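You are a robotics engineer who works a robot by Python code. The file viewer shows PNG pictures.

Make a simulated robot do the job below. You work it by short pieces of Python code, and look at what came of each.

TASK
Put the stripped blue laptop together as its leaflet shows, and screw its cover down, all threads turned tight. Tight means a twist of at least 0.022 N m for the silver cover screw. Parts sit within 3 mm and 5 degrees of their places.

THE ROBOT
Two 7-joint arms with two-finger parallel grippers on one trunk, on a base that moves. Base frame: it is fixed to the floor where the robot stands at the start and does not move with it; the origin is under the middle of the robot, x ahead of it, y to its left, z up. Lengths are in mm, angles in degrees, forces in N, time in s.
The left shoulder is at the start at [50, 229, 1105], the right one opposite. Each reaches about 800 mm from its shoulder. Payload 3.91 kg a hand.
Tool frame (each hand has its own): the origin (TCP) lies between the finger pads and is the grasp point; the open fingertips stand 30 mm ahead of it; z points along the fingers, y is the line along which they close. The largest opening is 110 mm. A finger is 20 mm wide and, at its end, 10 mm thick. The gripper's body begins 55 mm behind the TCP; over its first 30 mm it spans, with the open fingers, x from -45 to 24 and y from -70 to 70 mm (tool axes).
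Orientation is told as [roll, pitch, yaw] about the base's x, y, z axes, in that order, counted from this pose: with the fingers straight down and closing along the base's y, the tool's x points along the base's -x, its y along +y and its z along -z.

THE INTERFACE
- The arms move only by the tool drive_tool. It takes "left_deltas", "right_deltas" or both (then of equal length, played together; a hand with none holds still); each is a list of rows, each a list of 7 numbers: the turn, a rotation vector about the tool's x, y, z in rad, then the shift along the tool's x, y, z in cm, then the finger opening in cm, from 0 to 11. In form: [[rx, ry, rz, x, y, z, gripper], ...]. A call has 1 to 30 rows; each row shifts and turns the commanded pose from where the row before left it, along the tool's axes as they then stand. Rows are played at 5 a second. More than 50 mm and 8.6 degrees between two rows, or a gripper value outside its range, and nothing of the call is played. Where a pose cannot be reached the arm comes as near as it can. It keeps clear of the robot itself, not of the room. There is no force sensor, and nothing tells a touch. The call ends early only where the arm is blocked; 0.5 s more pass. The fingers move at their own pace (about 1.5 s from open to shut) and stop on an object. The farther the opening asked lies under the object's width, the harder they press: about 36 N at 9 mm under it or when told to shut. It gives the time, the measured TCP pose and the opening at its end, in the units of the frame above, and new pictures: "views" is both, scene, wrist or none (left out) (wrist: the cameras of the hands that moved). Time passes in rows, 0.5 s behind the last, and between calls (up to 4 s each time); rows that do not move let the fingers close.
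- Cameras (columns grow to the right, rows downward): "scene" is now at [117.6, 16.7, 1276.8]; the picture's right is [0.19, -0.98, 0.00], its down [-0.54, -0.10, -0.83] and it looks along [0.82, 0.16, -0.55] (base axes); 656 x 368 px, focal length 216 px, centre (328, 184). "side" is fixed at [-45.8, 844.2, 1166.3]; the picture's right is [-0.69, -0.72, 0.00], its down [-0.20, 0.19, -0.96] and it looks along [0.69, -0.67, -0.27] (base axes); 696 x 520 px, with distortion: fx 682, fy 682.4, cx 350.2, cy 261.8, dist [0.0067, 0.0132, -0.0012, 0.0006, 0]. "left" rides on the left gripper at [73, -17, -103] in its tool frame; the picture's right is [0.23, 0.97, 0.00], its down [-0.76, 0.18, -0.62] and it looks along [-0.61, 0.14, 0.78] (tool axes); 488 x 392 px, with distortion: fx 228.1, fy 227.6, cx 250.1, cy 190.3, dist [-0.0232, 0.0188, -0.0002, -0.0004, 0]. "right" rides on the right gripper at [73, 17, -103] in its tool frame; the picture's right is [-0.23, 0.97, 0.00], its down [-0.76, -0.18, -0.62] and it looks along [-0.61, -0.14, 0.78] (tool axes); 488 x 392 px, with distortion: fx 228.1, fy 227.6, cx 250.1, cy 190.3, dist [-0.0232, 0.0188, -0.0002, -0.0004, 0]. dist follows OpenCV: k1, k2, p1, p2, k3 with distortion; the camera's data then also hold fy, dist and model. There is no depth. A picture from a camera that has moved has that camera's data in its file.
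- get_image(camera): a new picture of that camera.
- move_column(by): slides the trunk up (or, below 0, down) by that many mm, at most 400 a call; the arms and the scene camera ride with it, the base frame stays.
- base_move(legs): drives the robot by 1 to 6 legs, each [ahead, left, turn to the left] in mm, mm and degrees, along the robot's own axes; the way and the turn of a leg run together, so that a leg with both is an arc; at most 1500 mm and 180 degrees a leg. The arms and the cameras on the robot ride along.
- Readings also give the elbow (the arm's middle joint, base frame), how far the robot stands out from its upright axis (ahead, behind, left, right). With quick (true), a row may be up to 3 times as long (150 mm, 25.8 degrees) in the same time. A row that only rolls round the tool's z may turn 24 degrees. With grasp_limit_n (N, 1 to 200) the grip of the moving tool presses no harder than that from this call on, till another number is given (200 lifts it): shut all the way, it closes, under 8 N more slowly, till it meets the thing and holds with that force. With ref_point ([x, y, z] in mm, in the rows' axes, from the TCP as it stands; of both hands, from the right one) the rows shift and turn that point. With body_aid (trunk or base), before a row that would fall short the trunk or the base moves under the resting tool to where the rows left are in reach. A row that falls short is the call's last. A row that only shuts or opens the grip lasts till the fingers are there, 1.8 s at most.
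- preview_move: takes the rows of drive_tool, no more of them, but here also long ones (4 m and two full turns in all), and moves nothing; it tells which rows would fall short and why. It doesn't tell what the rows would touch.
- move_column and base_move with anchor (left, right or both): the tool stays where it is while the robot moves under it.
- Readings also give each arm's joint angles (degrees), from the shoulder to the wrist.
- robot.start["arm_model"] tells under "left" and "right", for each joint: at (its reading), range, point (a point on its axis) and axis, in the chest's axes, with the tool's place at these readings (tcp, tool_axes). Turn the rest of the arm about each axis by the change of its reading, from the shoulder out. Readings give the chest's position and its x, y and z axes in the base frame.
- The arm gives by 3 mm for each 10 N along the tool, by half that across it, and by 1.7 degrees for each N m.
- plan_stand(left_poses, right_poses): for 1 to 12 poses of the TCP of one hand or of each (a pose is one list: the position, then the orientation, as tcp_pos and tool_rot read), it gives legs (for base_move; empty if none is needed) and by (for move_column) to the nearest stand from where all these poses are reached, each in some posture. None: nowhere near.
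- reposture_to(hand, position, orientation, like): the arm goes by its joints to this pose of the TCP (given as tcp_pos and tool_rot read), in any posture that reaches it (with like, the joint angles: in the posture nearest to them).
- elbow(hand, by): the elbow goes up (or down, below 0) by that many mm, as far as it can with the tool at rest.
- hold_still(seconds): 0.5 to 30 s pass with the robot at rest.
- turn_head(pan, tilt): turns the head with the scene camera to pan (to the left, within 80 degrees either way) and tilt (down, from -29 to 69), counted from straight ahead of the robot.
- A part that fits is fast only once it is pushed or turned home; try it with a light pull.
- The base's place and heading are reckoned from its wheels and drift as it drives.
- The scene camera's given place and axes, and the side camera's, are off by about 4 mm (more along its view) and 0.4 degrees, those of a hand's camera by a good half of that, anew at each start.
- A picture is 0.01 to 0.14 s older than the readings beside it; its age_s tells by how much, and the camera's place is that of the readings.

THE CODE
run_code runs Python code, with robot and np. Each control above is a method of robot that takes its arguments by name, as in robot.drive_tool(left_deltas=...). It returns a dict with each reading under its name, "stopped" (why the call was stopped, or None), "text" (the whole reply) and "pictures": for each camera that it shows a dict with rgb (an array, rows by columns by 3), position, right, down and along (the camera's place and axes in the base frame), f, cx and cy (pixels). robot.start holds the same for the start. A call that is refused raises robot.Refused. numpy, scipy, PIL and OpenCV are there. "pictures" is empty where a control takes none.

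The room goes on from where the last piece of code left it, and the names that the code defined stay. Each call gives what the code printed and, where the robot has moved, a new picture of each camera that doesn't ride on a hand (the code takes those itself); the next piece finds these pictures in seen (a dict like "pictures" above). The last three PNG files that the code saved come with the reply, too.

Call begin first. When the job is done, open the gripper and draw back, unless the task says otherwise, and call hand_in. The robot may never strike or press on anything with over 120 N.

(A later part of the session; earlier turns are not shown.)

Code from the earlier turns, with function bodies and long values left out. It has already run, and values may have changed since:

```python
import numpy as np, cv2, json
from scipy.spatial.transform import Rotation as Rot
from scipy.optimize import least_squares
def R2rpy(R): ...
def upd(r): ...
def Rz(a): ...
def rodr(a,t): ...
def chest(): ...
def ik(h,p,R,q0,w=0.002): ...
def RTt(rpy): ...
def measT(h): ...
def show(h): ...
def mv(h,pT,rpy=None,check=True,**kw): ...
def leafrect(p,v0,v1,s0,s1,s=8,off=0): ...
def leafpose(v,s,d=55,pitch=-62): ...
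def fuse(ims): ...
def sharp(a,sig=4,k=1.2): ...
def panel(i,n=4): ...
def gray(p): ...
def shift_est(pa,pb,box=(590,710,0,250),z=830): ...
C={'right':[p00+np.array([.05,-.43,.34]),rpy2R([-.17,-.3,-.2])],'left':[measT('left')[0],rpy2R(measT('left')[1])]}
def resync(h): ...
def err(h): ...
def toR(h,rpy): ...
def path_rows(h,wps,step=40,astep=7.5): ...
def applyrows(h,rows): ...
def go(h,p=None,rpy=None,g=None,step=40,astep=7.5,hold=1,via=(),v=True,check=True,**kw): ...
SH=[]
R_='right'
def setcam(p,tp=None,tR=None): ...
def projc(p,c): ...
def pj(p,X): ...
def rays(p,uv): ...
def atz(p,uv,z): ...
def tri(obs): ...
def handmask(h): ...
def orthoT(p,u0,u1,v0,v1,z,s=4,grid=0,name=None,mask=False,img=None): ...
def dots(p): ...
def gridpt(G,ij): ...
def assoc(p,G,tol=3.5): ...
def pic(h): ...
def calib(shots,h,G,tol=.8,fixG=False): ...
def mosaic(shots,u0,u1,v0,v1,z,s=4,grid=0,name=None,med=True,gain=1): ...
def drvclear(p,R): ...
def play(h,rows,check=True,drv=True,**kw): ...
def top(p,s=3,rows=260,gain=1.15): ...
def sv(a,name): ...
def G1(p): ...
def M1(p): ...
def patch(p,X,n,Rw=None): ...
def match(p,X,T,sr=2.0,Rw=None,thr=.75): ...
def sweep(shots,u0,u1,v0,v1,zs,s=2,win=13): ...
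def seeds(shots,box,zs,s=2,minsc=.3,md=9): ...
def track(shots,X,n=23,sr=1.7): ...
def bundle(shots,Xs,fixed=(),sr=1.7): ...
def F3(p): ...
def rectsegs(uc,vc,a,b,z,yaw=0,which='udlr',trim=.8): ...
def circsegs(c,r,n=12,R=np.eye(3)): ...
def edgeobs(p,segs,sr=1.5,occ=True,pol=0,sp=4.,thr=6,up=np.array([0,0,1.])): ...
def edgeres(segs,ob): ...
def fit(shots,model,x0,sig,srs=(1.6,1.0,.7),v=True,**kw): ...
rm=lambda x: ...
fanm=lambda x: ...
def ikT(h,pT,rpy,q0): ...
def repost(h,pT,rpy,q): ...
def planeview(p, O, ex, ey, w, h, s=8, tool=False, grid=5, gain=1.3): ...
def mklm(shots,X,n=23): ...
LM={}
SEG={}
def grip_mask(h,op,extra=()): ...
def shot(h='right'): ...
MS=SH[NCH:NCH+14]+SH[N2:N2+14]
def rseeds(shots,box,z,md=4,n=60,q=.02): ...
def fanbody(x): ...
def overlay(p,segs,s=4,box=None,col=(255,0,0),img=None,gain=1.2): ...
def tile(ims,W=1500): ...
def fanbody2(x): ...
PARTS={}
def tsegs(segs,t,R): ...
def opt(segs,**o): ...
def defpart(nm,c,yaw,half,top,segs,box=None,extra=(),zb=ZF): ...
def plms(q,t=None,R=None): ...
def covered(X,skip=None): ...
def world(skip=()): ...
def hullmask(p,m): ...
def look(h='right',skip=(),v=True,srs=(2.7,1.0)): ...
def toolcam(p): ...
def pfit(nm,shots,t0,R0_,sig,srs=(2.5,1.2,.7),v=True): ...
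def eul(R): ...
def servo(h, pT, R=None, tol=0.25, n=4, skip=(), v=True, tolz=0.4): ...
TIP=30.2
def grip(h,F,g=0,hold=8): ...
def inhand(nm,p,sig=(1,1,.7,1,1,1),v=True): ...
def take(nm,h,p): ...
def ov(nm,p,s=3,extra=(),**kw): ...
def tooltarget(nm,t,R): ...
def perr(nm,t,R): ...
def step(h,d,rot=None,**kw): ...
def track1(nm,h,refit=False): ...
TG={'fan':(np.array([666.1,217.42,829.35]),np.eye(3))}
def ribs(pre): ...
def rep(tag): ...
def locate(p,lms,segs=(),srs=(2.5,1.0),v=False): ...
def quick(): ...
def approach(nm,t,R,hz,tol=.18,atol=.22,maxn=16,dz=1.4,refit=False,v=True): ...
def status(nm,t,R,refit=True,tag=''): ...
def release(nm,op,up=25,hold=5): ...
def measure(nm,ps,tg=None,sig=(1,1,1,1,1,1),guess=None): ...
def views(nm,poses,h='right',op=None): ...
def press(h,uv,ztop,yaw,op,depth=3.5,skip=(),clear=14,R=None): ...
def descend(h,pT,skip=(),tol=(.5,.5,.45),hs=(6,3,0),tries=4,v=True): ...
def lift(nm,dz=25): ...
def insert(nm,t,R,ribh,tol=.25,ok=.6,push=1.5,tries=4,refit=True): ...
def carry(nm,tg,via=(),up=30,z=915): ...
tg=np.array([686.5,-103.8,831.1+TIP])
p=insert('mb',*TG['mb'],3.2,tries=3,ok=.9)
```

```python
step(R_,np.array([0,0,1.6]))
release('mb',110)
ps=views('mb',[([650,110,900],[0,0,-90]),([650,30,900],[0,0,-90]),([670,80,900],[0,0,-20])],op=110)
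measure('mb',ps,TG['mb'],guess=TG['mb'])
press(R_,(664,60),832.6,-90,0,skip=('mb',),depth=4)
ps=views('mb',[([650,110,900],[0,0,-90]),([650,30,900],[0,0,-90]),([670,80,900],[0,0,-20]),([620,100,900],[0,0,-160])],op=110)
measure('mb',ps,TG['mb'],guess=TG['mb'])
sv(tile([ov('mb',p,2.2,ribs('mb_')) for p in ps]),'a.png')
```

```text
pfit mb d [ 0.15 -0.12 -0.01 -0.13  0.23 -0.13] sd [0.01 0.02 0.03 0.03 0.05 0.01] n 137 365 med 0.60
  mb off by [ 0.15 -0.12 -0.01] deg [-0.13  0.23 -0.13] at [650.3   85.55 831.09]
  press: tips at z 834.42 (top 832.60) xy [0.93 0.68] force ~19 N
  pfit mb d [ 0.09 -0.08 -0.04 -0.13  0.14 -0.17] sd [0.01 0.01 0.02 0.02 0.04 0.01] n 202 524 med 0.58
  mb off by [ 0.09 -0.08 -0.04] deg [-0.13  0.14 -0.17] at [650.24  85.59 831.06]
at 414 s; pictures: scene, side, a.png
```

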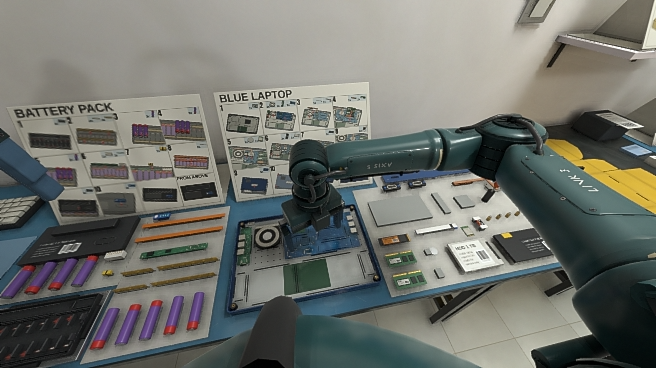

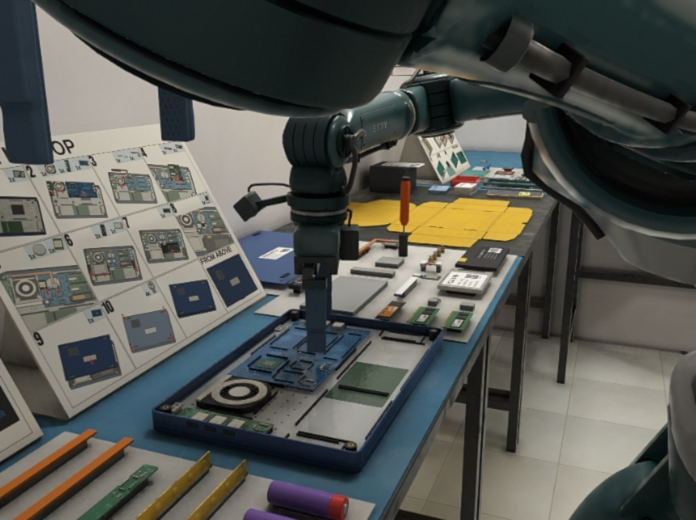

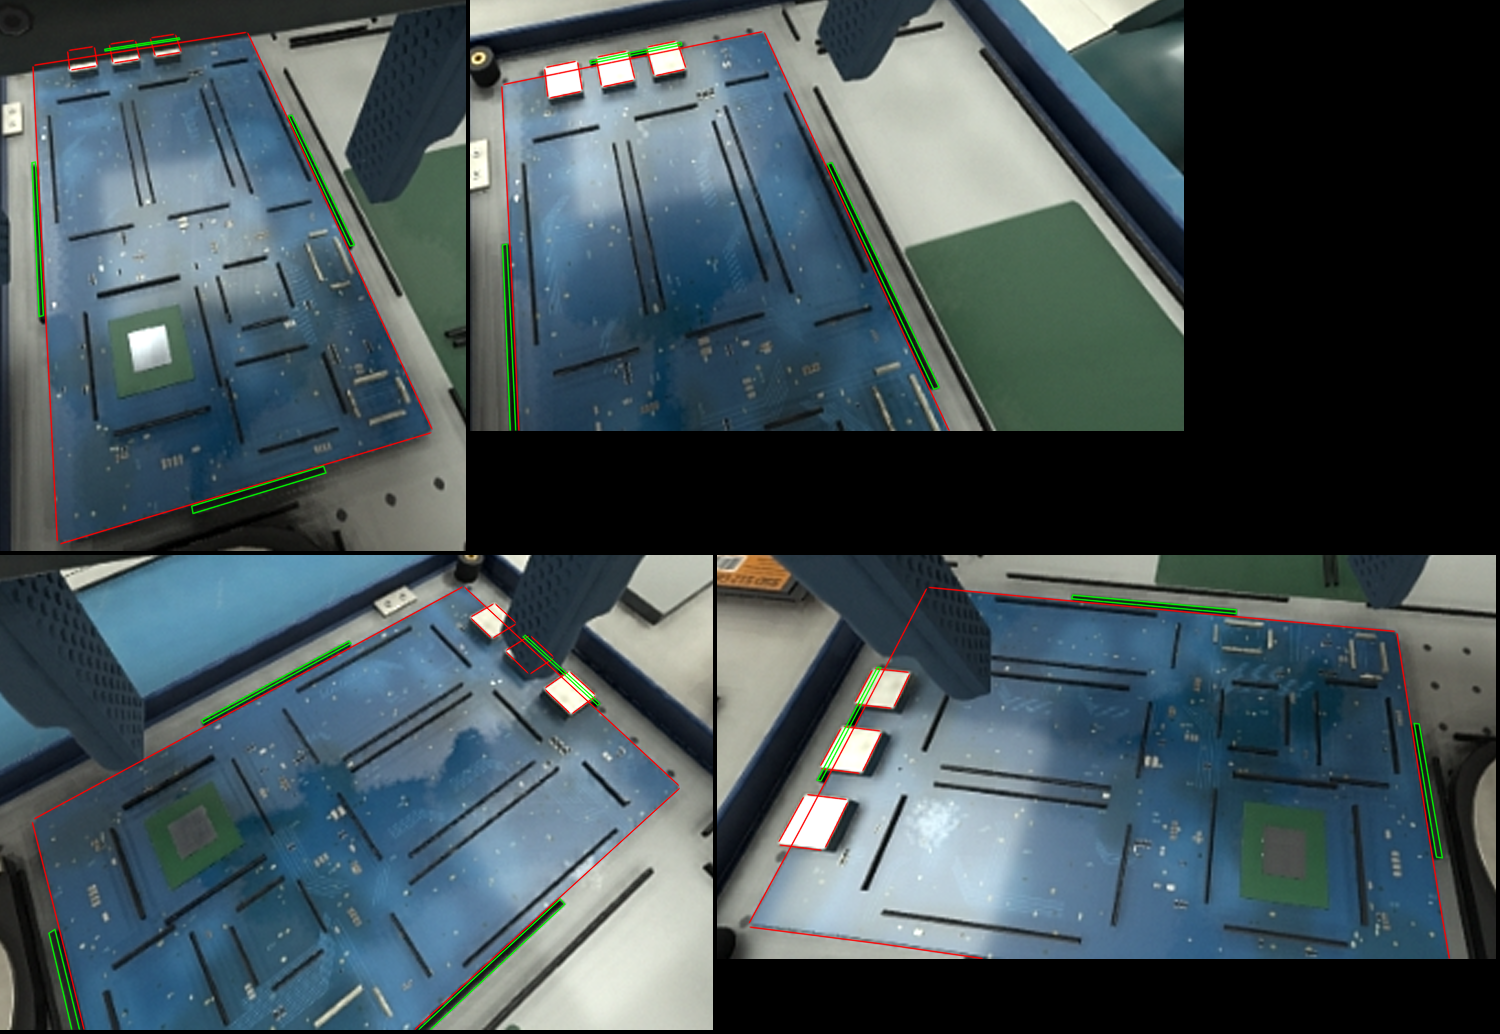

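```python
S0=robot.start['pictures']['side']; S1=seen['side']
def flow(A,B,pts,w=15):
    p1,st,er=cv2.calcOpticalFlowPyrLK(cv2.cvtColor(A,cv2.COLOR_RGB2GRAY),cv2.cvtColor(B,cv2.COLOR_RGB2GRAY),np.float32(pts).reshape(-1,1,2),None,winSize=(w,w),maxLevel=1); return (p1.reshape(-1,2)-pts)
chk=np.array([(348,446),(153,428),(355,470),(437,330),(163,409),(68,418),(458,320),(349,500)],float)
print(flow(S0['rgb'],S1['rgb'],chk).round(2).tolist())
def chassis_check(p):
    out=[]
    lms,segs=world()
    for sel in(lambda X:X[1]>-28,lambda X:X[1]<-28):
        q=dict(p); q['prior']=p['tp']; locate(q,[l for l in lms if sel(l[0])],[s for s in segs if sel(s[0])]); out.append(q); print('  ',q['tp'].round(2),R2rpy(q['tR']).round(2),q['n'],q['sd'].round(2))
go(R_,[600,-20,920],[0,0,-90],hold=2); p=look(); chassis_check(p)
go(R_,[600,-30,920],[0,10,-10],hold=2); p=look(); chassis_check(p)
```

```text
[[2.37, -0.6], [1.73, -0.24], [0.76, -0.81], [1.39, -0.87], [2.03, -0.26], [0.08, -0.3], [-0.03, -0.06], [-0.6, -0.56]]
r cmd [600. -20. 920.] [  0.   0. -90.] err [ 0.7 -0.4 -1.3] [-0.1  -0.3   0.17] open 110.0 J [ 85  46 -96 122 -98  84 -15] t 416.5
  loc [600.7  -17.59 919.59] -cmd [ 0.7   2.41 -0.41] sd [0.1  0.09 0.06] n (57, 151) med 0.51
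   [600.73 -18.54 919.22] [  0.33  -0.06 -90.03] (32, 106) [0.11 0.14 0.09]
   [600.65 -19.93 919.24] [  0.24  -0.08 -89.82] (28, 44) [0.17 0.19 0.26]
r cmd [600. -30. 920.] [ -0.  10. -10.] err [-0.8 -0.1 -1.2] [ 0.08 -0.12 -0.15] open 110.0 J [  84   47  -95  114  -88   85 -103] t 419.2
  loc [601.87 -28.13 920.12] -cmd [1.87 1.87 0.12] sd [0.09 0.05 0.04] n (101, 158) med 0.79
   [601.2  -27.77 919.7 ] [  0.04   9.94 -10.3 ] (48, 115) [0.12 0.09 0.14]
   [600.82 -29.2  919.63] [  0.12   9.87 -10.03] (57, 58) [0.11 0.05 0.15]
at 419 s; pictures: scene, side
```

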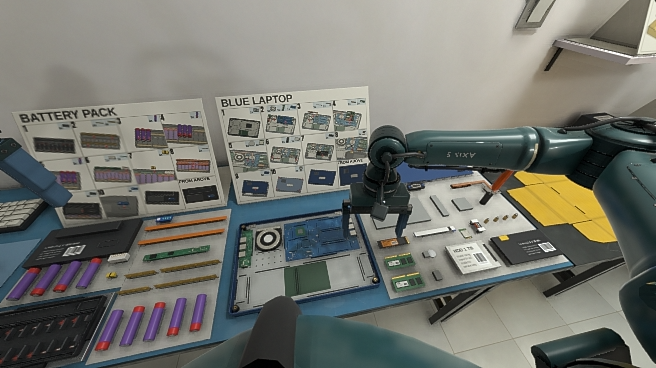

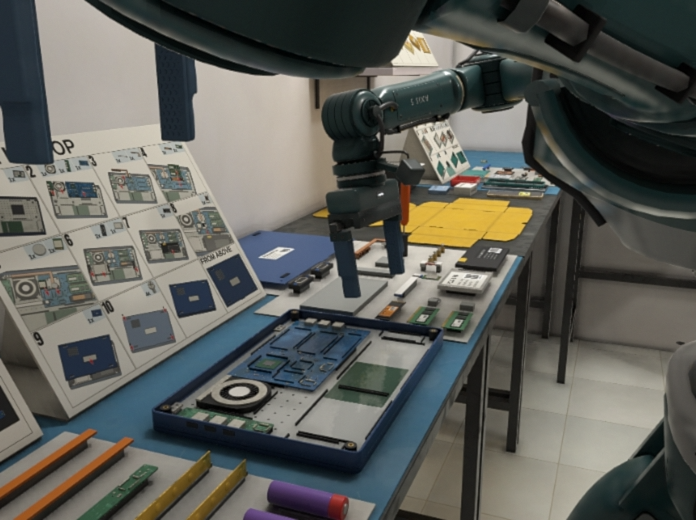

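```python
CC=np.array([612.2,133.55,0]); CHT=[np.zeros(3),0.0]
def c2t(X): return (np.array(X,float)-CC)@Rz(CHT[1]).T+CC+CHT[0]
def t2c(X): return (np.array(X,float)-CC-CHT[0])@Rz(CHT[1])+CC
def locate(p,lms,segs=(),srs=(2.5,1.0),v=False,sy=.12):
    tp0=p.get('prior',.6*p['cp']+.4*p['tcp']); x=np.zeros(6)
    Rp=p['Rprior'] if 'Rprior' in p else Rot.from_matrix([p['R'],p['cR']]).mean([.6,.4]).as_matrix()
    def st(x): setcam(p,tp0+x[:3],Rot.from_rotvec(np.radians(x[3:])).as_matrix()@Rp)
    for sr in srs:
        st(x); Xs=[];uv=[]
        if len(lms):
            A=np.array([l[0] for l in lms]); c=(A-p['pos'])@p['Rc'].T; q=projc(p,c)
            for i in np.where((c[:,2]>20)&(np.abs(c[:,0])<1.3*c[:,2])&(q[:,0]>2)&(q[:,0]<486)&(q[:,1]>2)&(q[:,1]<300))[0]:
                m=match(p,lms[i][0],lms[i][1],sr,lms[i][2] if len(lms[i])>2 else None)
                if m is not None: Xs.append(lms[i][0]); uv.append(m[0])
        ob=edgeobs(p,segs,min(sr,1.8),sp=6,thr=10) if len(segs) and (sr<2 or len(Xs)<6) else []
        obt=[(o[0],p['Rc']@o[2]) for o in ob]
        def f(x):
            st(x); r=[x[:3]/1.5,x[3:]/[.1,.1,sy]]
            if Xs: r.append((pj(p,Xs)-np.array(uv)).ravel()/.17)
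            if ob: r.append(edgeres(segs,[(k,p['pos'],p['Rc'].T@d) for k,d in obt])/.3)
            return np.concatenate(r)
        def loss(kind):
            def L(z):
                rho=np.array([2*(np.sqrt(1+z)-1),(1+z)**-.5,-.5*(1+z)**-1.5]) if kind==0 else np.array([2*np.log1p(z/2),1/(1+z/2),-.5/(1+z/2)**2])
                rho[0,:6]=z[:6];rho[1,:6]=1;rho[2,:6]=0; return rho
            return L
        s=least_squares(f,x,loss=loss(0)); x=s.x
        if sr==srs[-1]: s=least_squares(f,x,loss=loss(1)); x=s.x
    r=f(x); J=s.jac; p['sd']=np.sqrt(np.diag(np.linalg.inv(J.T@J)))[:3]; p['n']=(len(Xs),len(ob)); p['med']=np.median(np.abs(r[6:])) if len(r)>6 else 9; p['lmX']=Xs; p['lmr']=r[6:6+2*len(Xs)]*.17
    if v: print('  loc',p.get('side'),p['tp'].round(2),'-prior',(p['tp']-tp0).round(2),x[3:].round(2),'sd',p['sd'].round(2),'n',p['n'],'med %.2f'%p['med'])
    return p
def relocate(p,skip=(),v=False,srs=(3.,1.0),side=None):
    m0=p['mask']; p['mask']=p.get('hmask',m0); p.pop('m1',None)
    side=side or p.get('side') or ('ch' if p['cp'][1]>-35 else 'mat'); p['side']=side
    pr=.4*p['cp']+.6*p['tcp']; Rp=Rot.from_matrix([p['R'],p['cR']]).mean([.6,.4]).as_matrix()
    p['prior'],p['Rprior']=(t2c(pr),Rz(-CHT[1])@Rp) if side=='ch' else (pr,Rp)
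    lms,segs=world(skip); sel=(lambda X:X[1]>-28) if side=='ch' else (lambda X:X[1]<-28)
    segs=[s for s in segs if sel(s[0]) and np.linalg.norm((s[0]+s[1])[:2]/2-pr[:2])<230]
    locate(p,[l for l in lms if sel(l[0])],segs,srs=srs,v=v,sy=.3 if side=='ch' else .12); p['mask']=m0; p.pop('m1',None); return p
def look(h='right',skip=(),v=True,srs=(3.,1.0),side=None):
    p=shot(h); p['hmask']=hullmask(p,p['mask']); return relocate(p,skip,v,srs,side)
def upd_cht(ps):
    ya=np.mean([eul(Rot.from_matrix([p['R'],p['cR']]).mean([.6,.4]).as_matrix()@p['tR'].T)[2] for p in ps])
    t=np.mean([p['tcp']-((p['tp']-CC)@Rz(ya).T+CC) for p in ps],0); t[2]=0; CHT[0]=t; CHT[1]=ya; print('  chassis now at',t.round(2),'yaw %.2f'%ya)
CHT=[np.array([-.9,-1.4,0]),.25]
B1=[]
for pp,rp in [([640,60,885],[0,0,-90]),([620,150,880],[0,0,-90]),([610,260,880],[0,0,-90]),([610,270,880],[0,10,-30]),([620,160,880],[0,10,0]),([630,110,880],[0,10,0]),([680,130,885],[0,10,0]),([660,60,885],[0,10,0]),([620,50,885],[0,0,-180]),([600,150,885],[0,0,-180]),([660,150,885],[0,0,-180]),([600,250,885],[0,0,-160])]:
    go(R_,pp,rp,v=False,hold=2); B1.append(look(v=False))
upd_cht(B1)
for p in B1: relocate(p,v=True)
upd_cht(B1)
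sv(tile([mosaic(B1,590,710,-10,185,833.4,7,10,gain=1.4),mosaic(B1,595,625,255,290,833.8,10,5,gain=1.5),mosaic(B1,592,622,150,185,834,10,5,gain=1.5),mosaic(B1,592,622,100,140,834,10,5,gain=1.5)],1400),'a.png')
```

```text
chassis now at [-1.53 -1.49  0.  ] yaw 0.18
  loc ch [641.2   61.77 883.02] -prior [ 0.1   0.64 -0.72] [-0.11  0.02 -0.09] sd [0.05 0.05 0.05] n (46, 130) med 0.34
  loc ch [621.2  151.52 877.5 ] -prior [-0.42 -0.04 -0.94] [-0.11  0.06  0.03] sd [0.06 0.05 0.06] n (44, 125) med 0.50
  loc ch [613.48 263.03 879.23] -prior [ 0.74 -0.03 -0.05] [-0.15  0.01  0.02] sd [0.07 0.07 0.08] n (32, 139) med 0.34
  loc ch [612.38 272.34 877.26] -prior [-0.02 -0.26 -1.3 ] [-0.24  0.12 -0.02] sd [0.09 0.06 0.11] n (30, 94) med 0.31
  loc ch [621.42 162.09 878.47] -prior [-0.57 -0.08 -1.23] [-0.1  -0.02  0.08] sd [0.06 0.04 0.05] n (65, 150) med 0.36
  loc ch [631.44 111.82 878.73] -prior [ 0.08  1.05 -0.67] [-0.03  0.12  0.  ] sd [0.06 0.04 0.05] n (67, 135) med 0.37
  loc ch [680.   130.96 883.15] -prior [-0.61  0.46 -0.17] [-0.07  0.06  0.04] sd [0.05 0.03 0.04] n (83, 224) med 0.36
  loc ch [661.97  61.45 883.32] -prior [ 0.01  0.02 -0.48] [0.02 0.06 0.03] sd [0.05 0.05 0.04] n (81, 154) med 0.40
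  loc ch [621.28  51.95 883.74] -prior [ 0.28 -0.07 -0.54] [-0.11  0.02 -0.15] sd [0.05 0.04 0.06] n (74, 199) med 0.44
  loc ch [601.94 151.65 885.19] -prior [ 0.33 -0.54  0.31] [-0.18  0.07 -0.03] sd [0.06 0.03 0.04] n (81, 206) med 0.32
  loc ch [662.16 152.6  884.18] -prior [ 0.69  0.84 -0.16] [-0.23  0.19  0.06] sd [0.04 0.04 0.05] n (76, 174) med 0.42
  loc ch [602.2  250.95 882.61] -prior [ 0.07 -0.02 -1.13] [ 0.15 -0.03  0.02] sd [0.07 0.05 0.09] n (52, 193) med 0.45
  chassis now at [-1.53 -1.49  0.  ] yaw 0.18
at 439 s; pictures: scene, side, a.png
```

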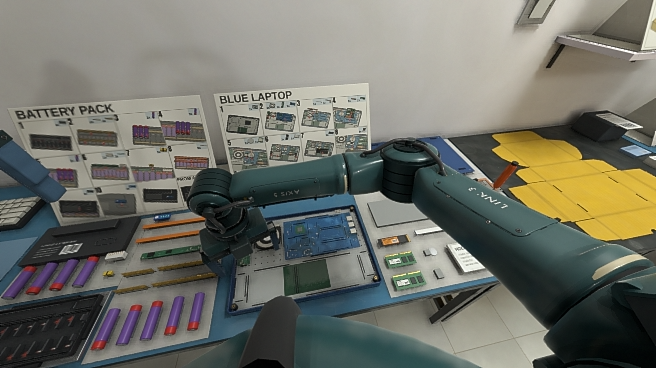

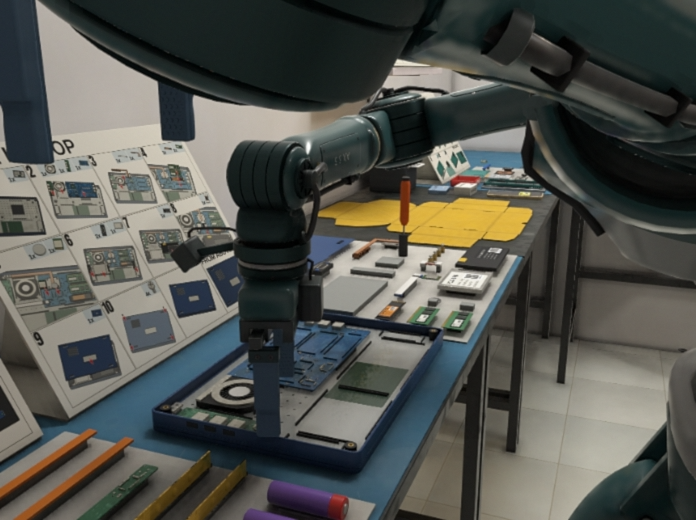

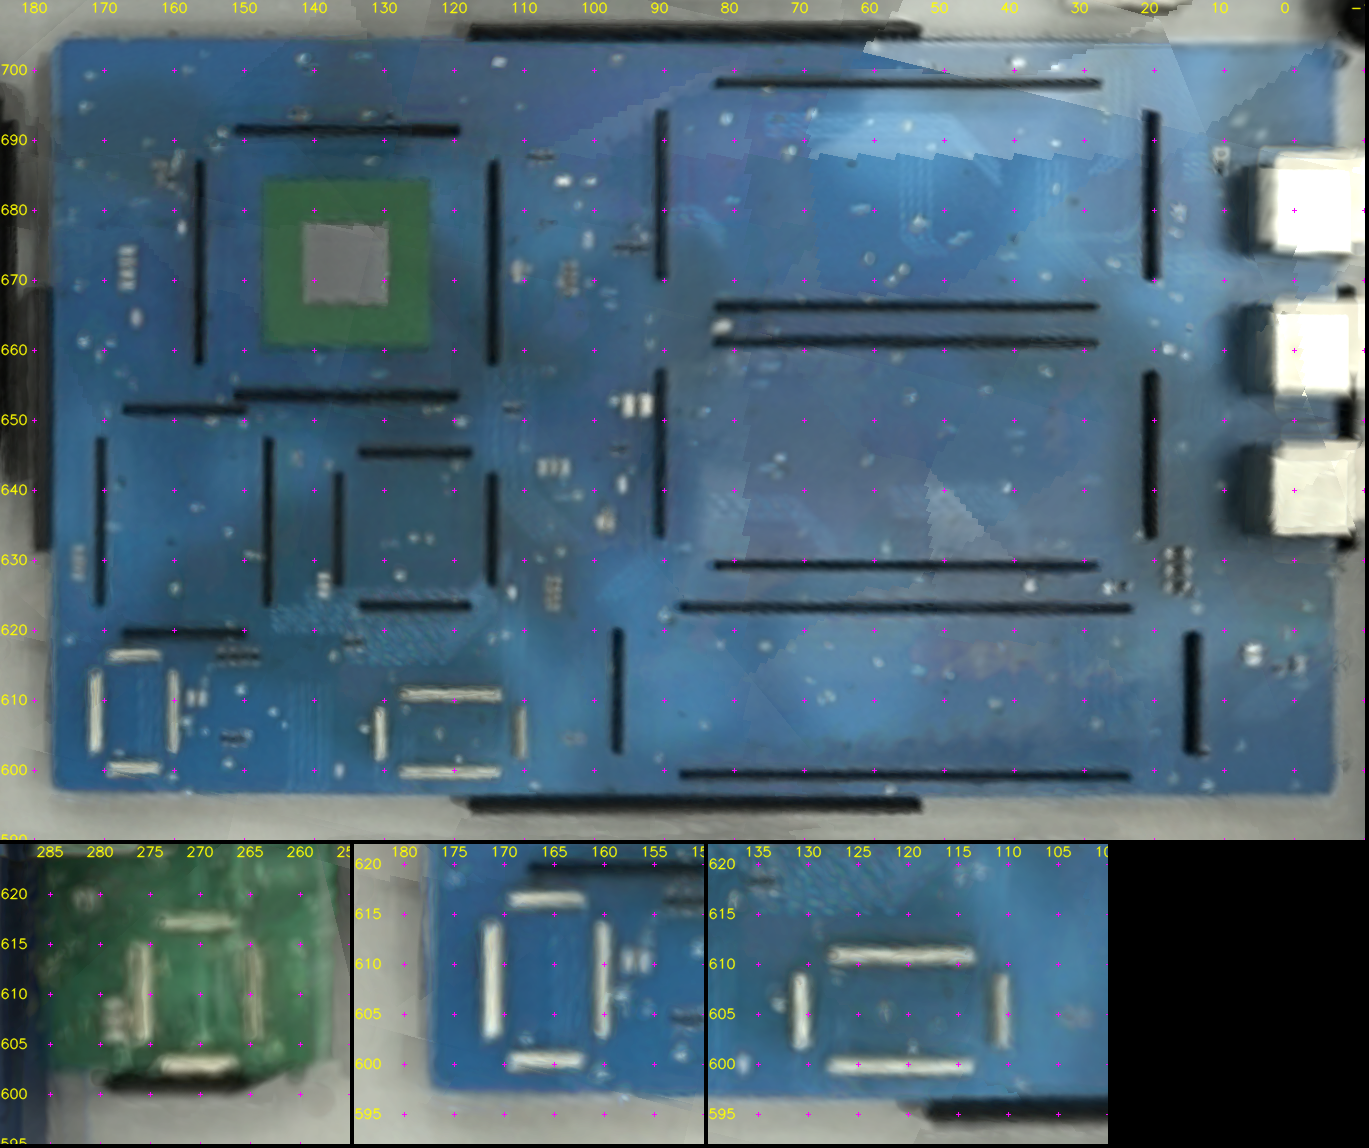

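```python
def pocket(x):
    uc,vc,a,b,z,yaw,la,lb,w=x; R=Rz(yaw); S=[]
    for s in(1,-1):
        S+=rectsegs(s*a,0,w,la,0,0,'ud')+rectsegs(0,s*b,lb,w,0,0,'lr')
    return tsegs(S,np.array([uc,vc,z]),R)
PK={}
for nm,x,pol in[('ramA',(682.3,55.4,16,35,833.7,0,27,12,.6),1),('ramB',(645.3,55.4,16,35,833.7,0,27,12,.6),1),('ssd',(611.3,55.5,12,41,833.7,0,32,8.5,.6),1),('cpu',(672.3,135.4,19,21,834,0,16,14,.6),1),
   ('wifi',(635.4,158.5,16,12,833.7,0,8.5,12,.6),1),('coin',(634.4,125.5,11,11,833.7,0,8,8,.6),1),('sR',(608.4,165.6,8,5.5,834.5,0,3.6,5.6,.6),-1),('sL',(610.1,270.4,7,5.5,834.5,0,3.6,4.8,.6),-1),('sB',(605.3,120.8,5.5,10,834.5,0,7,3.6,.6),-1)]:
    PK[nm]=fit(B1,pocket,x,[1,1,1,1,1.5,.3,.01,.01,.2],v=nm,pol=pol,srs=(1.0,.7,.6),thr=10)
a=mosaic(MS,590,622,-275,-148,836.3,11,5,gain=1.1); b=mosaic(MS,590,622,-275,-148,833.5,11,5,gain=1.1)
c=mosaic(MS,690,762,-490,-345,839,9.5,10,gain=1.1)
sv(tile([a,b,c],1400),'a.png')
cr=lambda p,c,r=30,s=5:overlay(p,[(np.array(c)+[r,r,0],np.array(c)+[r,r,.01],None),(np.array(c)-[r,r,0],np.array(c)-[r,r,.01],None),(np.array(c)+[r,-r,0],np.array(c)+[r,-r,.01],None),(np.array(c)-[r,-r,0],np.array(c)-[r,-r,.01],None)],s)
def nearest(shots,c,n=6):
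    out=[]
    for p in shots:
        uv=pj(p,c)[0]; cc=(np.array(c)-p['pos'])@p['Rc'].T
        if cc[2]>0 and 10<uv[0]<478 and 10<uv[1]<380 and M1(p)[int(uv[1]),int(uv[0])]>0 and abs(cc[0])<1.3*cc[2]: out.append((cc[2],p['id']))
    return [SH[i] for _,i in sorted(out)[:n]]
sv(tile([cr(p,[605,-260,834],6,6) for p in nearest(MS,[605,-263,834],10)]+[cr(p,[605,-162,834],5,6) for p in nearest(MS,[605,-162,834],8)]),'b.png')
```

```text
ramA [682.11  55.46  15.91  35.03 833.91  -0.11  27.    12.     0.53] sd [0.02 0.04 0.02 0.04 0.1  0.07 0.01 0.01 0.03] n 209 med 0.09
ramB [645.09  55.68  15.91  35.   834.04  -0.16  27.    12.     0.58] sd [0.02 0.04 0.02 0.04 0.08 0.06 0.01 0.01 0.02] n 263 med 0.06
ssd [611.14  55.7   11.91  41.06 834.1   -0.21  32.     8.5    0.55] sd [0.02 0.04 0.02 0.04 0.08 0.05 0.01 0.01 0.02] n 304 med 0.07
cpu [672.35 135.48  18.93  20.95 834.54  -0.24  16.    14.     0.56] sd [0.03 0.03 0.03 0.03 0.11 0.12 0.01 0.01 0.03] n 217 med 0.13
wifi [635.47 158.68  15.9   11.97 834.22  -0.21   8.5   12.     0.55] sd [0.03 0.03 0.03 0.02 0.09 0.17 0.01 0.01 0.03] n 186 med 0.08
coin [634.35 125.67  10.92  10.98 833.91  -0.16   8.     8.     0.59] sd [0.03 0.03 0.03 0.03 0.1  0.22 0.01 0.01 0.03] n 172 med 0.08
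sR [608.49 165.62   8.06   5.62 834.69   0.01   3.6    5.6    0.56] sd [0.06 0.05 0.06 0.04 0.15 0.29 0.01 0.01 0.05] n 46 med 0.05
sL [610.16 269.94   7.11   5.59 835.04   0.07   3.6    4.8    0.49] sd [0.07 0.06 0.07 0.05 0.12 0.31 0.01 0.01 0.06] n 37 med 0.04
sB [605.31 120.63   5.59  10.06 834.65  -0.05   7.     3.6    0.57] sd [0.03 0.05 0.03 0.05 0.12 0.27 0.01 0.01 0.04] n 76 med 0.04
at 439 s; pictures: a.png, b.png
```

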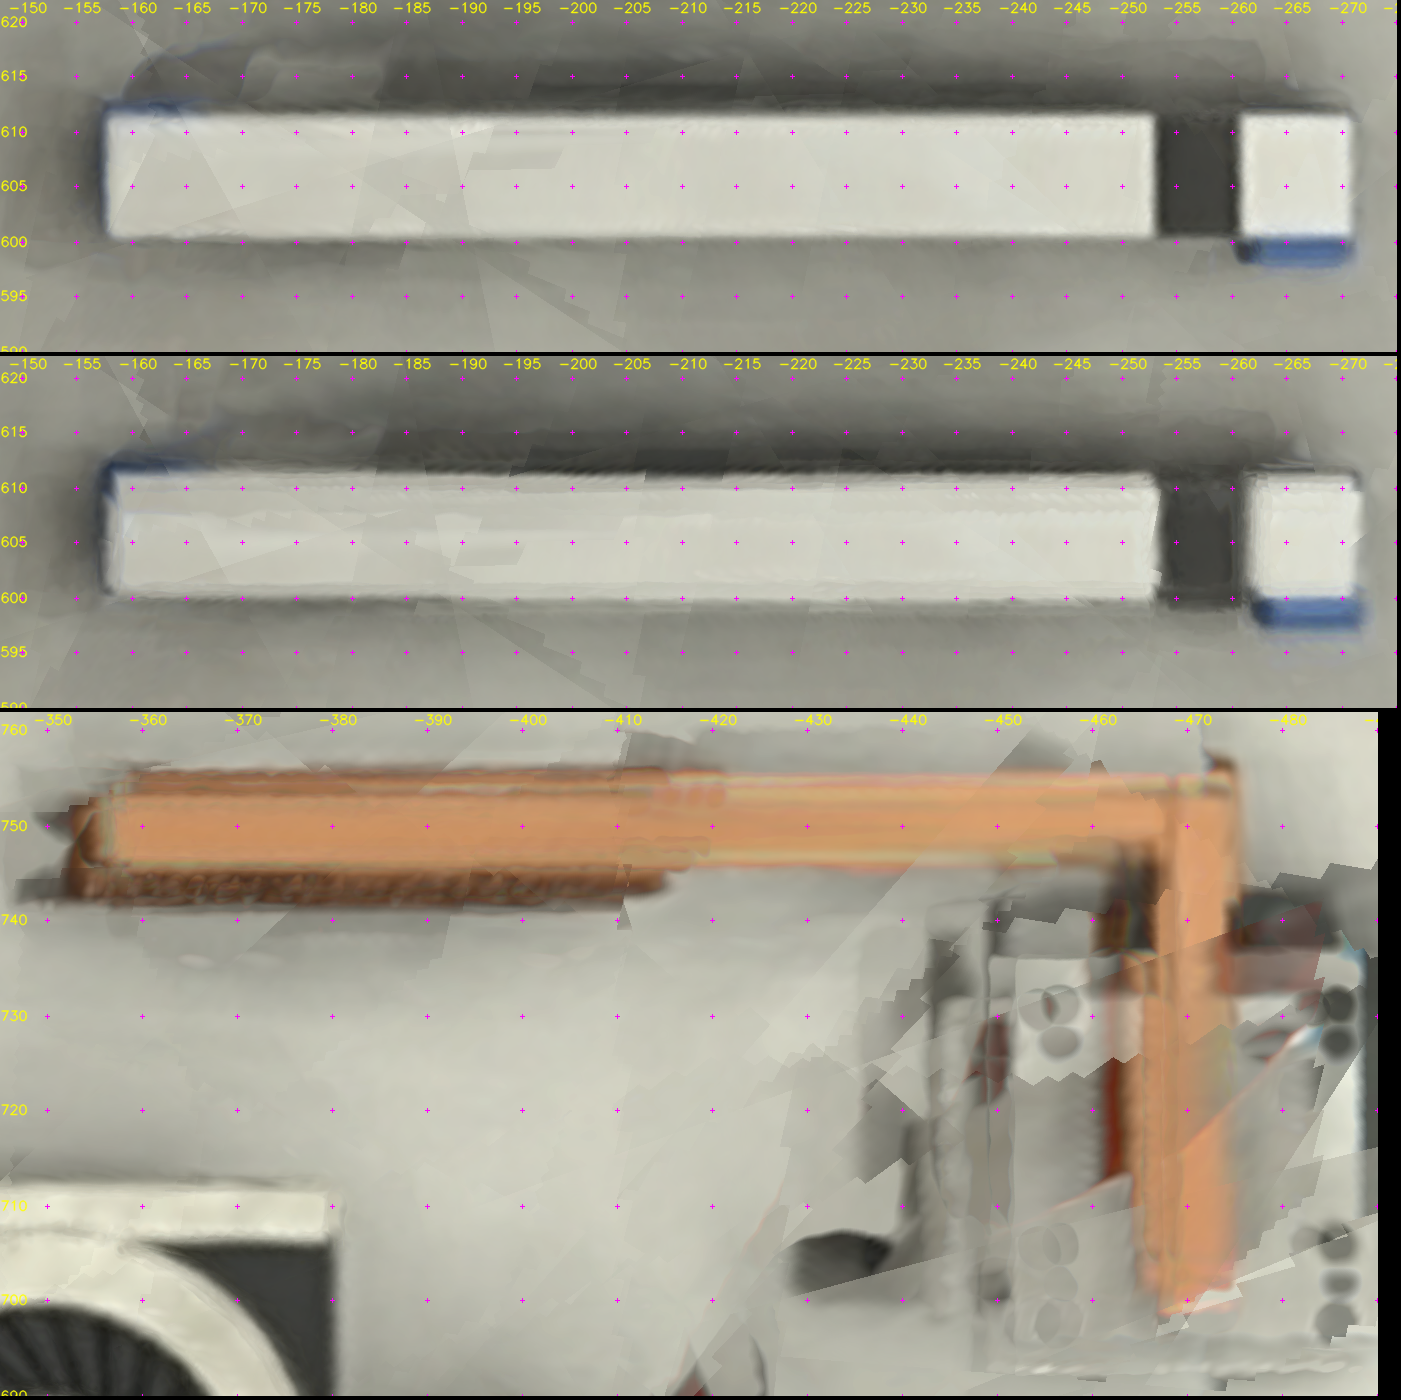

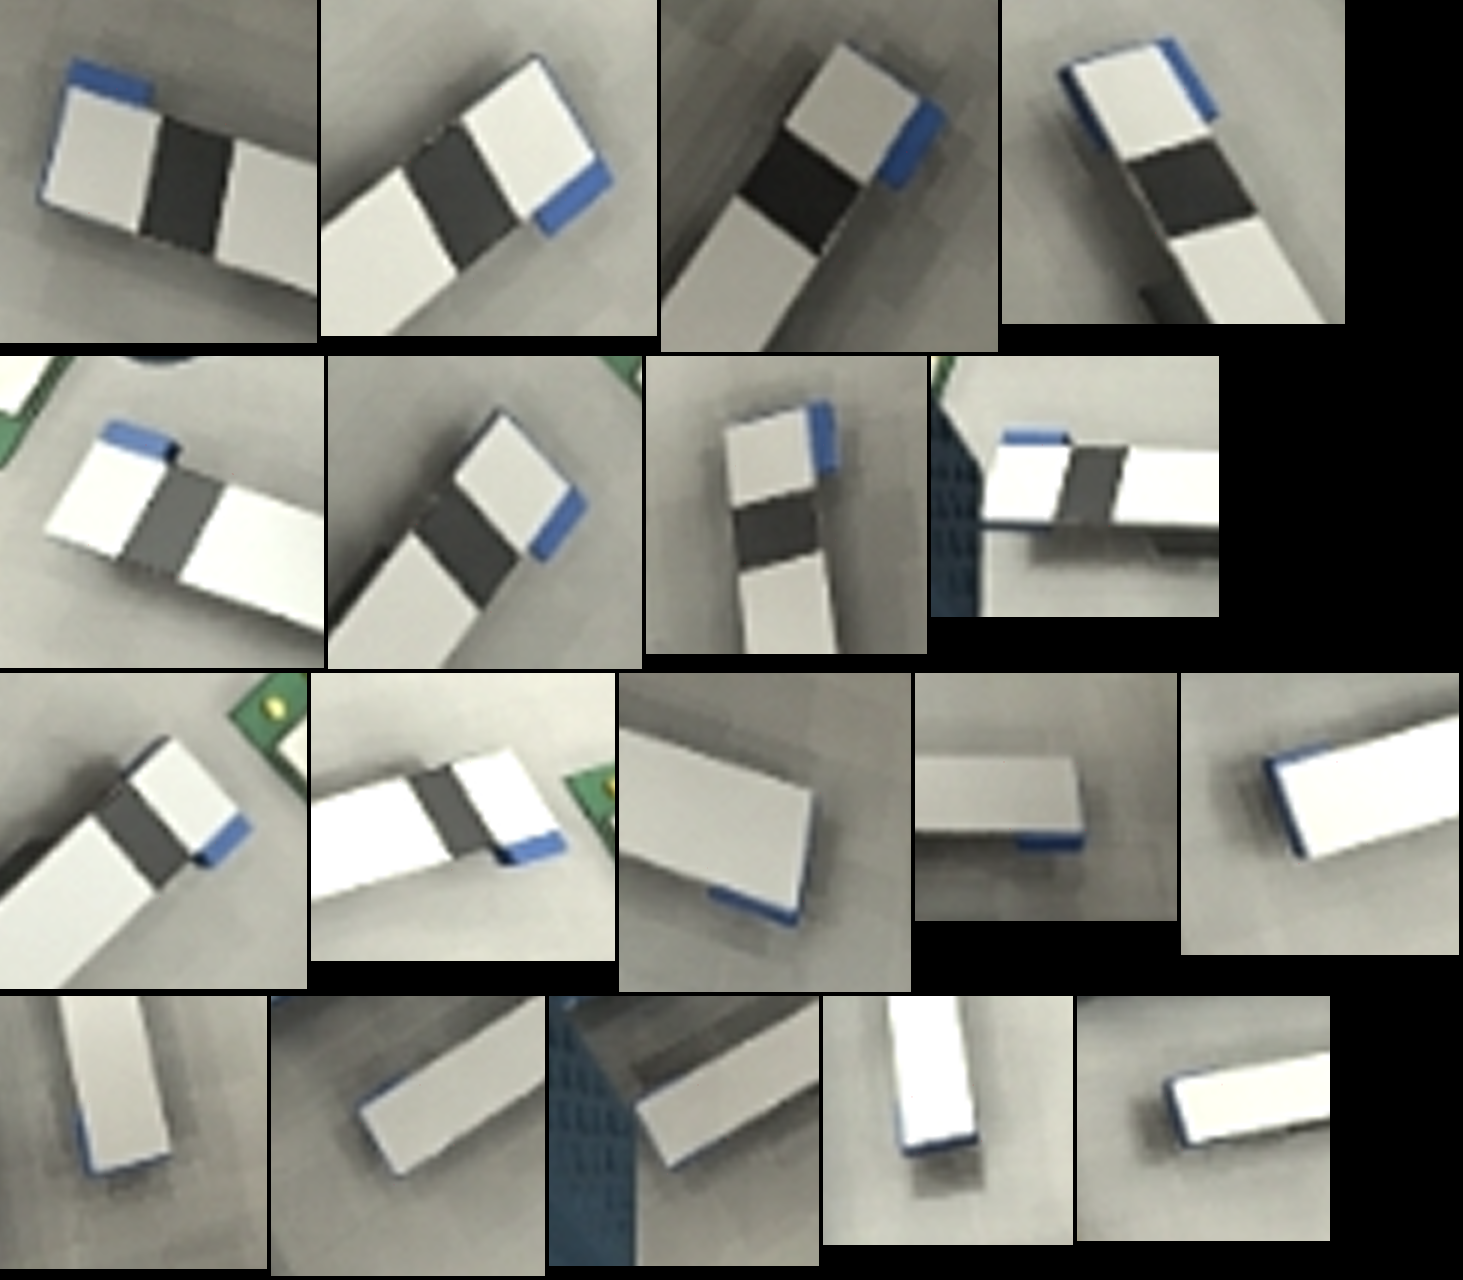

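```python
def ribm(x):
    uc,vc,a,b,z,yaw,b1,b2=x
    S=opt(rectsegs(0,0,a,b,0,0,'ud',12),pol=-1,occ=False)+opt(rectsegs(0,0,a,b,0,0,'lr',1),pol=-1,occ=False)
    S+=[(np.array([-4.5,b1,0]),np.array([4.5,b1,0]),np.array([0,-1.,0]),dict(pol=-1,occ=False)),(np.array([-4.5,b2,0]),np.array([4.5,b2,0]),np.array([0,1.,0]),dict(pol=-1,occ=False))]
    S+=[(np.array([-a,-55.,0]),np.array([-a,-47.5,0]),np.array([-1.,0,0]),dict(pol=-1,occ=False))]
    return tsegs(S,np.array([uc,vc,z]),Rz(yaw))
xr=fit(MS,ribm,(606.1,-214.3,5.6,56.6,836.3,0,-38.7,-46.3),[2,2,1,2,1,1,2,2],v='rib',thr=8)
def seg(a,b,n,**o): return (np.array(a,float),np.array(b,float),np.array(n,float),o)
pl=lambda x:[seg((x[0],-270,x[1]),(x[0],-263,x[1]),(-1,0,0),pol=1,occ=True)]
xp=fit(MS,pl,(597.6,835.5),[2,2],v='right plug near edge')
pl2=lambda x:[seg((x[0],-165,x[1]),(x[0],-158.5,x[1]),(1,0,0),pol=1,occ=False)]
# bottom edges of the left plug, seen from outside
obs=[p for p in MS if p['pos'][0]>640]; xb=fit(obs,pl2,(612.1,832),[.3,2],v='left plug far bottom edge')
def box(c,a,b,z0,z1):
    return rectsegs(c[0],c[1],a,b,z0,0,trim=0)+rectsegs(c[0],c[1],a,b,z1,0,trim=0)
bx=box((xr[0],xr[1]+xr[3]-4.5),6,4.5,831.85,835.8)+box((xr[0]-1.67,xr[1]-xr[3]+4.5),7,4.5,831.85,835.8)
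sv(tile([overlay(p,bx[8:],8) for p in nearest(MS,[605,-263,834],8)]+[overlay(p,bx[:8],8) for p in nearest(MS,[605,-162,834],7)]),'b.png')
```

```text
rib [ 605.97 -214.35    5.53   56.52  836.16    0.05  -38.64  -46.5 ] sd [0.01 0.04 0.01 0.04 0.02 0.02 0.05 0.05] n 758 med 0.05
right plug near edge [597.57 835.08] sd [0.09 0.24] n 22 med 0.05
left plug far bottom edge [612.31 832.35] sd [0.2  0.24] n 8 med 0.04
at 439 s; pictures: none, as the robot has not moved
```

View /workdir/runs/start0/b.png

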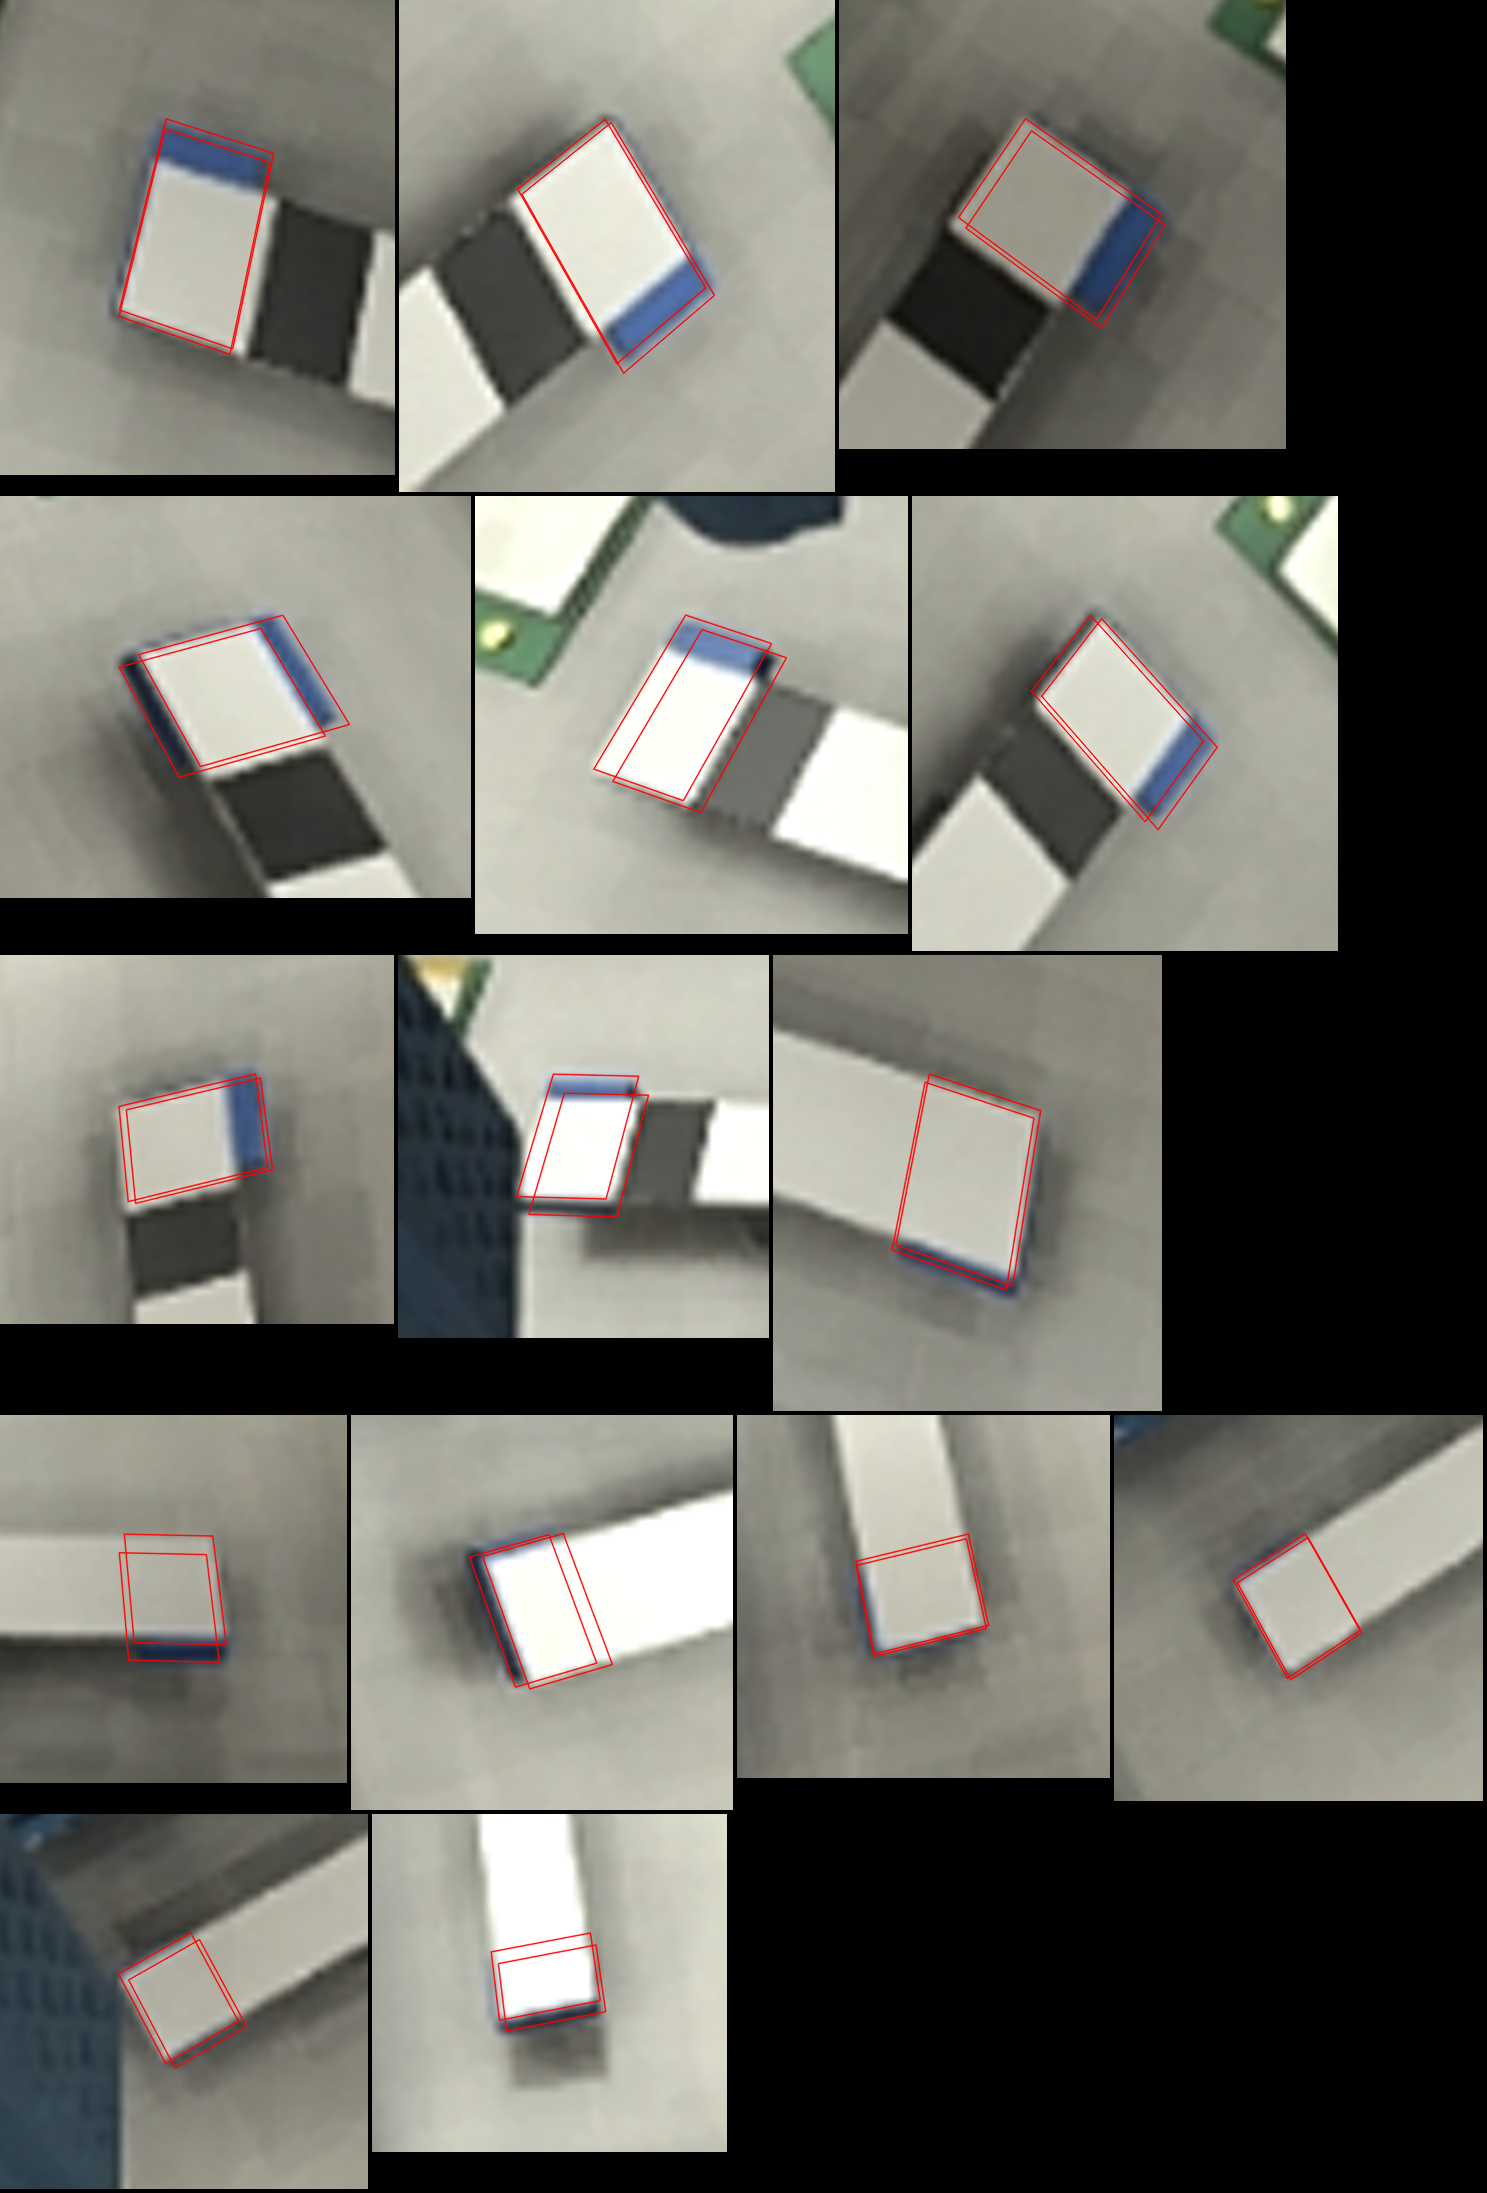

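```python
defpart('rib',xr[:2],xr[5],(5.53,56.5),4.4,ribm(xr))
PARTS['rib']['boxes']=[((-8.5,-56.7,0),(6,56.7,4.4))]
for nm in('sR','sL','sB','ramA','ramB','ssd','cpu','wifi','coin'): SEG['pk_'+nm]=opt(pocket(PK[nm]),pol=-1 if nm[0]=='s' and nm!='ssd' else 1,occ=True)
LM['mat']=[l for l in LM['mat'] if not(abs(l[0][0]-606)<12 and -278<l[0][1]<-150)]
def hover(h,pT,yaw,op,z=915,up=22,via=()):
    c=C[h][0]; go(h,np.array(pT)+[0,0,up],[0,0,yaw],g=op,via=[([c[0],c[1],max(z,c[2])],None)]+list(via)+[([pT[0],pT[1],max(z,pT[2]+up)],[0,0,yaw])],step=20,hold=2)
pT=[605.97,-214.35,833.9+TIP]
hover(R_,pT,-90,19)
p=descend(R_,pT,tol=(.6,1,.5)); take('rib',R_,p); grip(R_,8); p=lift('rib')
```

```text
rib 0 7
r cmd [ 606.  -214.3  886.1] [  0.  -0. -90.] err [ 0.3 -0.8 -0.3] [-0.1  -0.2   0.17] open 18.9 J [  76   76  -92  115 -100   78  -50] t 442.8
  descend e [0.24 0.1  0.61] n (12, 34) [  0.04  -0.05 -89.79]
  descend e [ 0.83  0.51 -0.05] n (12, 33) [  0.03  -0.06 -89.79]
  descend e [-0.11  0.62 -0.01] n (13, 33) [  0.03  -0.06 -89.78]
  expected [ 0.66 -0.13 32.26]
  grip: opening 10.0
  pfit rib d [-0.02 -0.08  0.17  0.14  0.08  0.  ] sd [0.13 0.21 0.62 0.91 0.98 0.17] n 0 26 med 0.12
  in hand [ 0.58 -0.15 32.09] world [ 606.   -214.47  832.04] [ 0.15  0.08 -0.  ]
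  pfit rib d [0.05 0.04 0.01 0.12 0.05 0.07] sd [0.1  0.2  0.29 0.87 0.97 0.15] n 0 24 med 0.15
  in hand [ 0.63 -0.1  32.08] world [ 606.04 -213.29  856.71] [0.38 0.14 0.13]
  opening 10.0
at 452 s; pictures: scene, side, a.png
```

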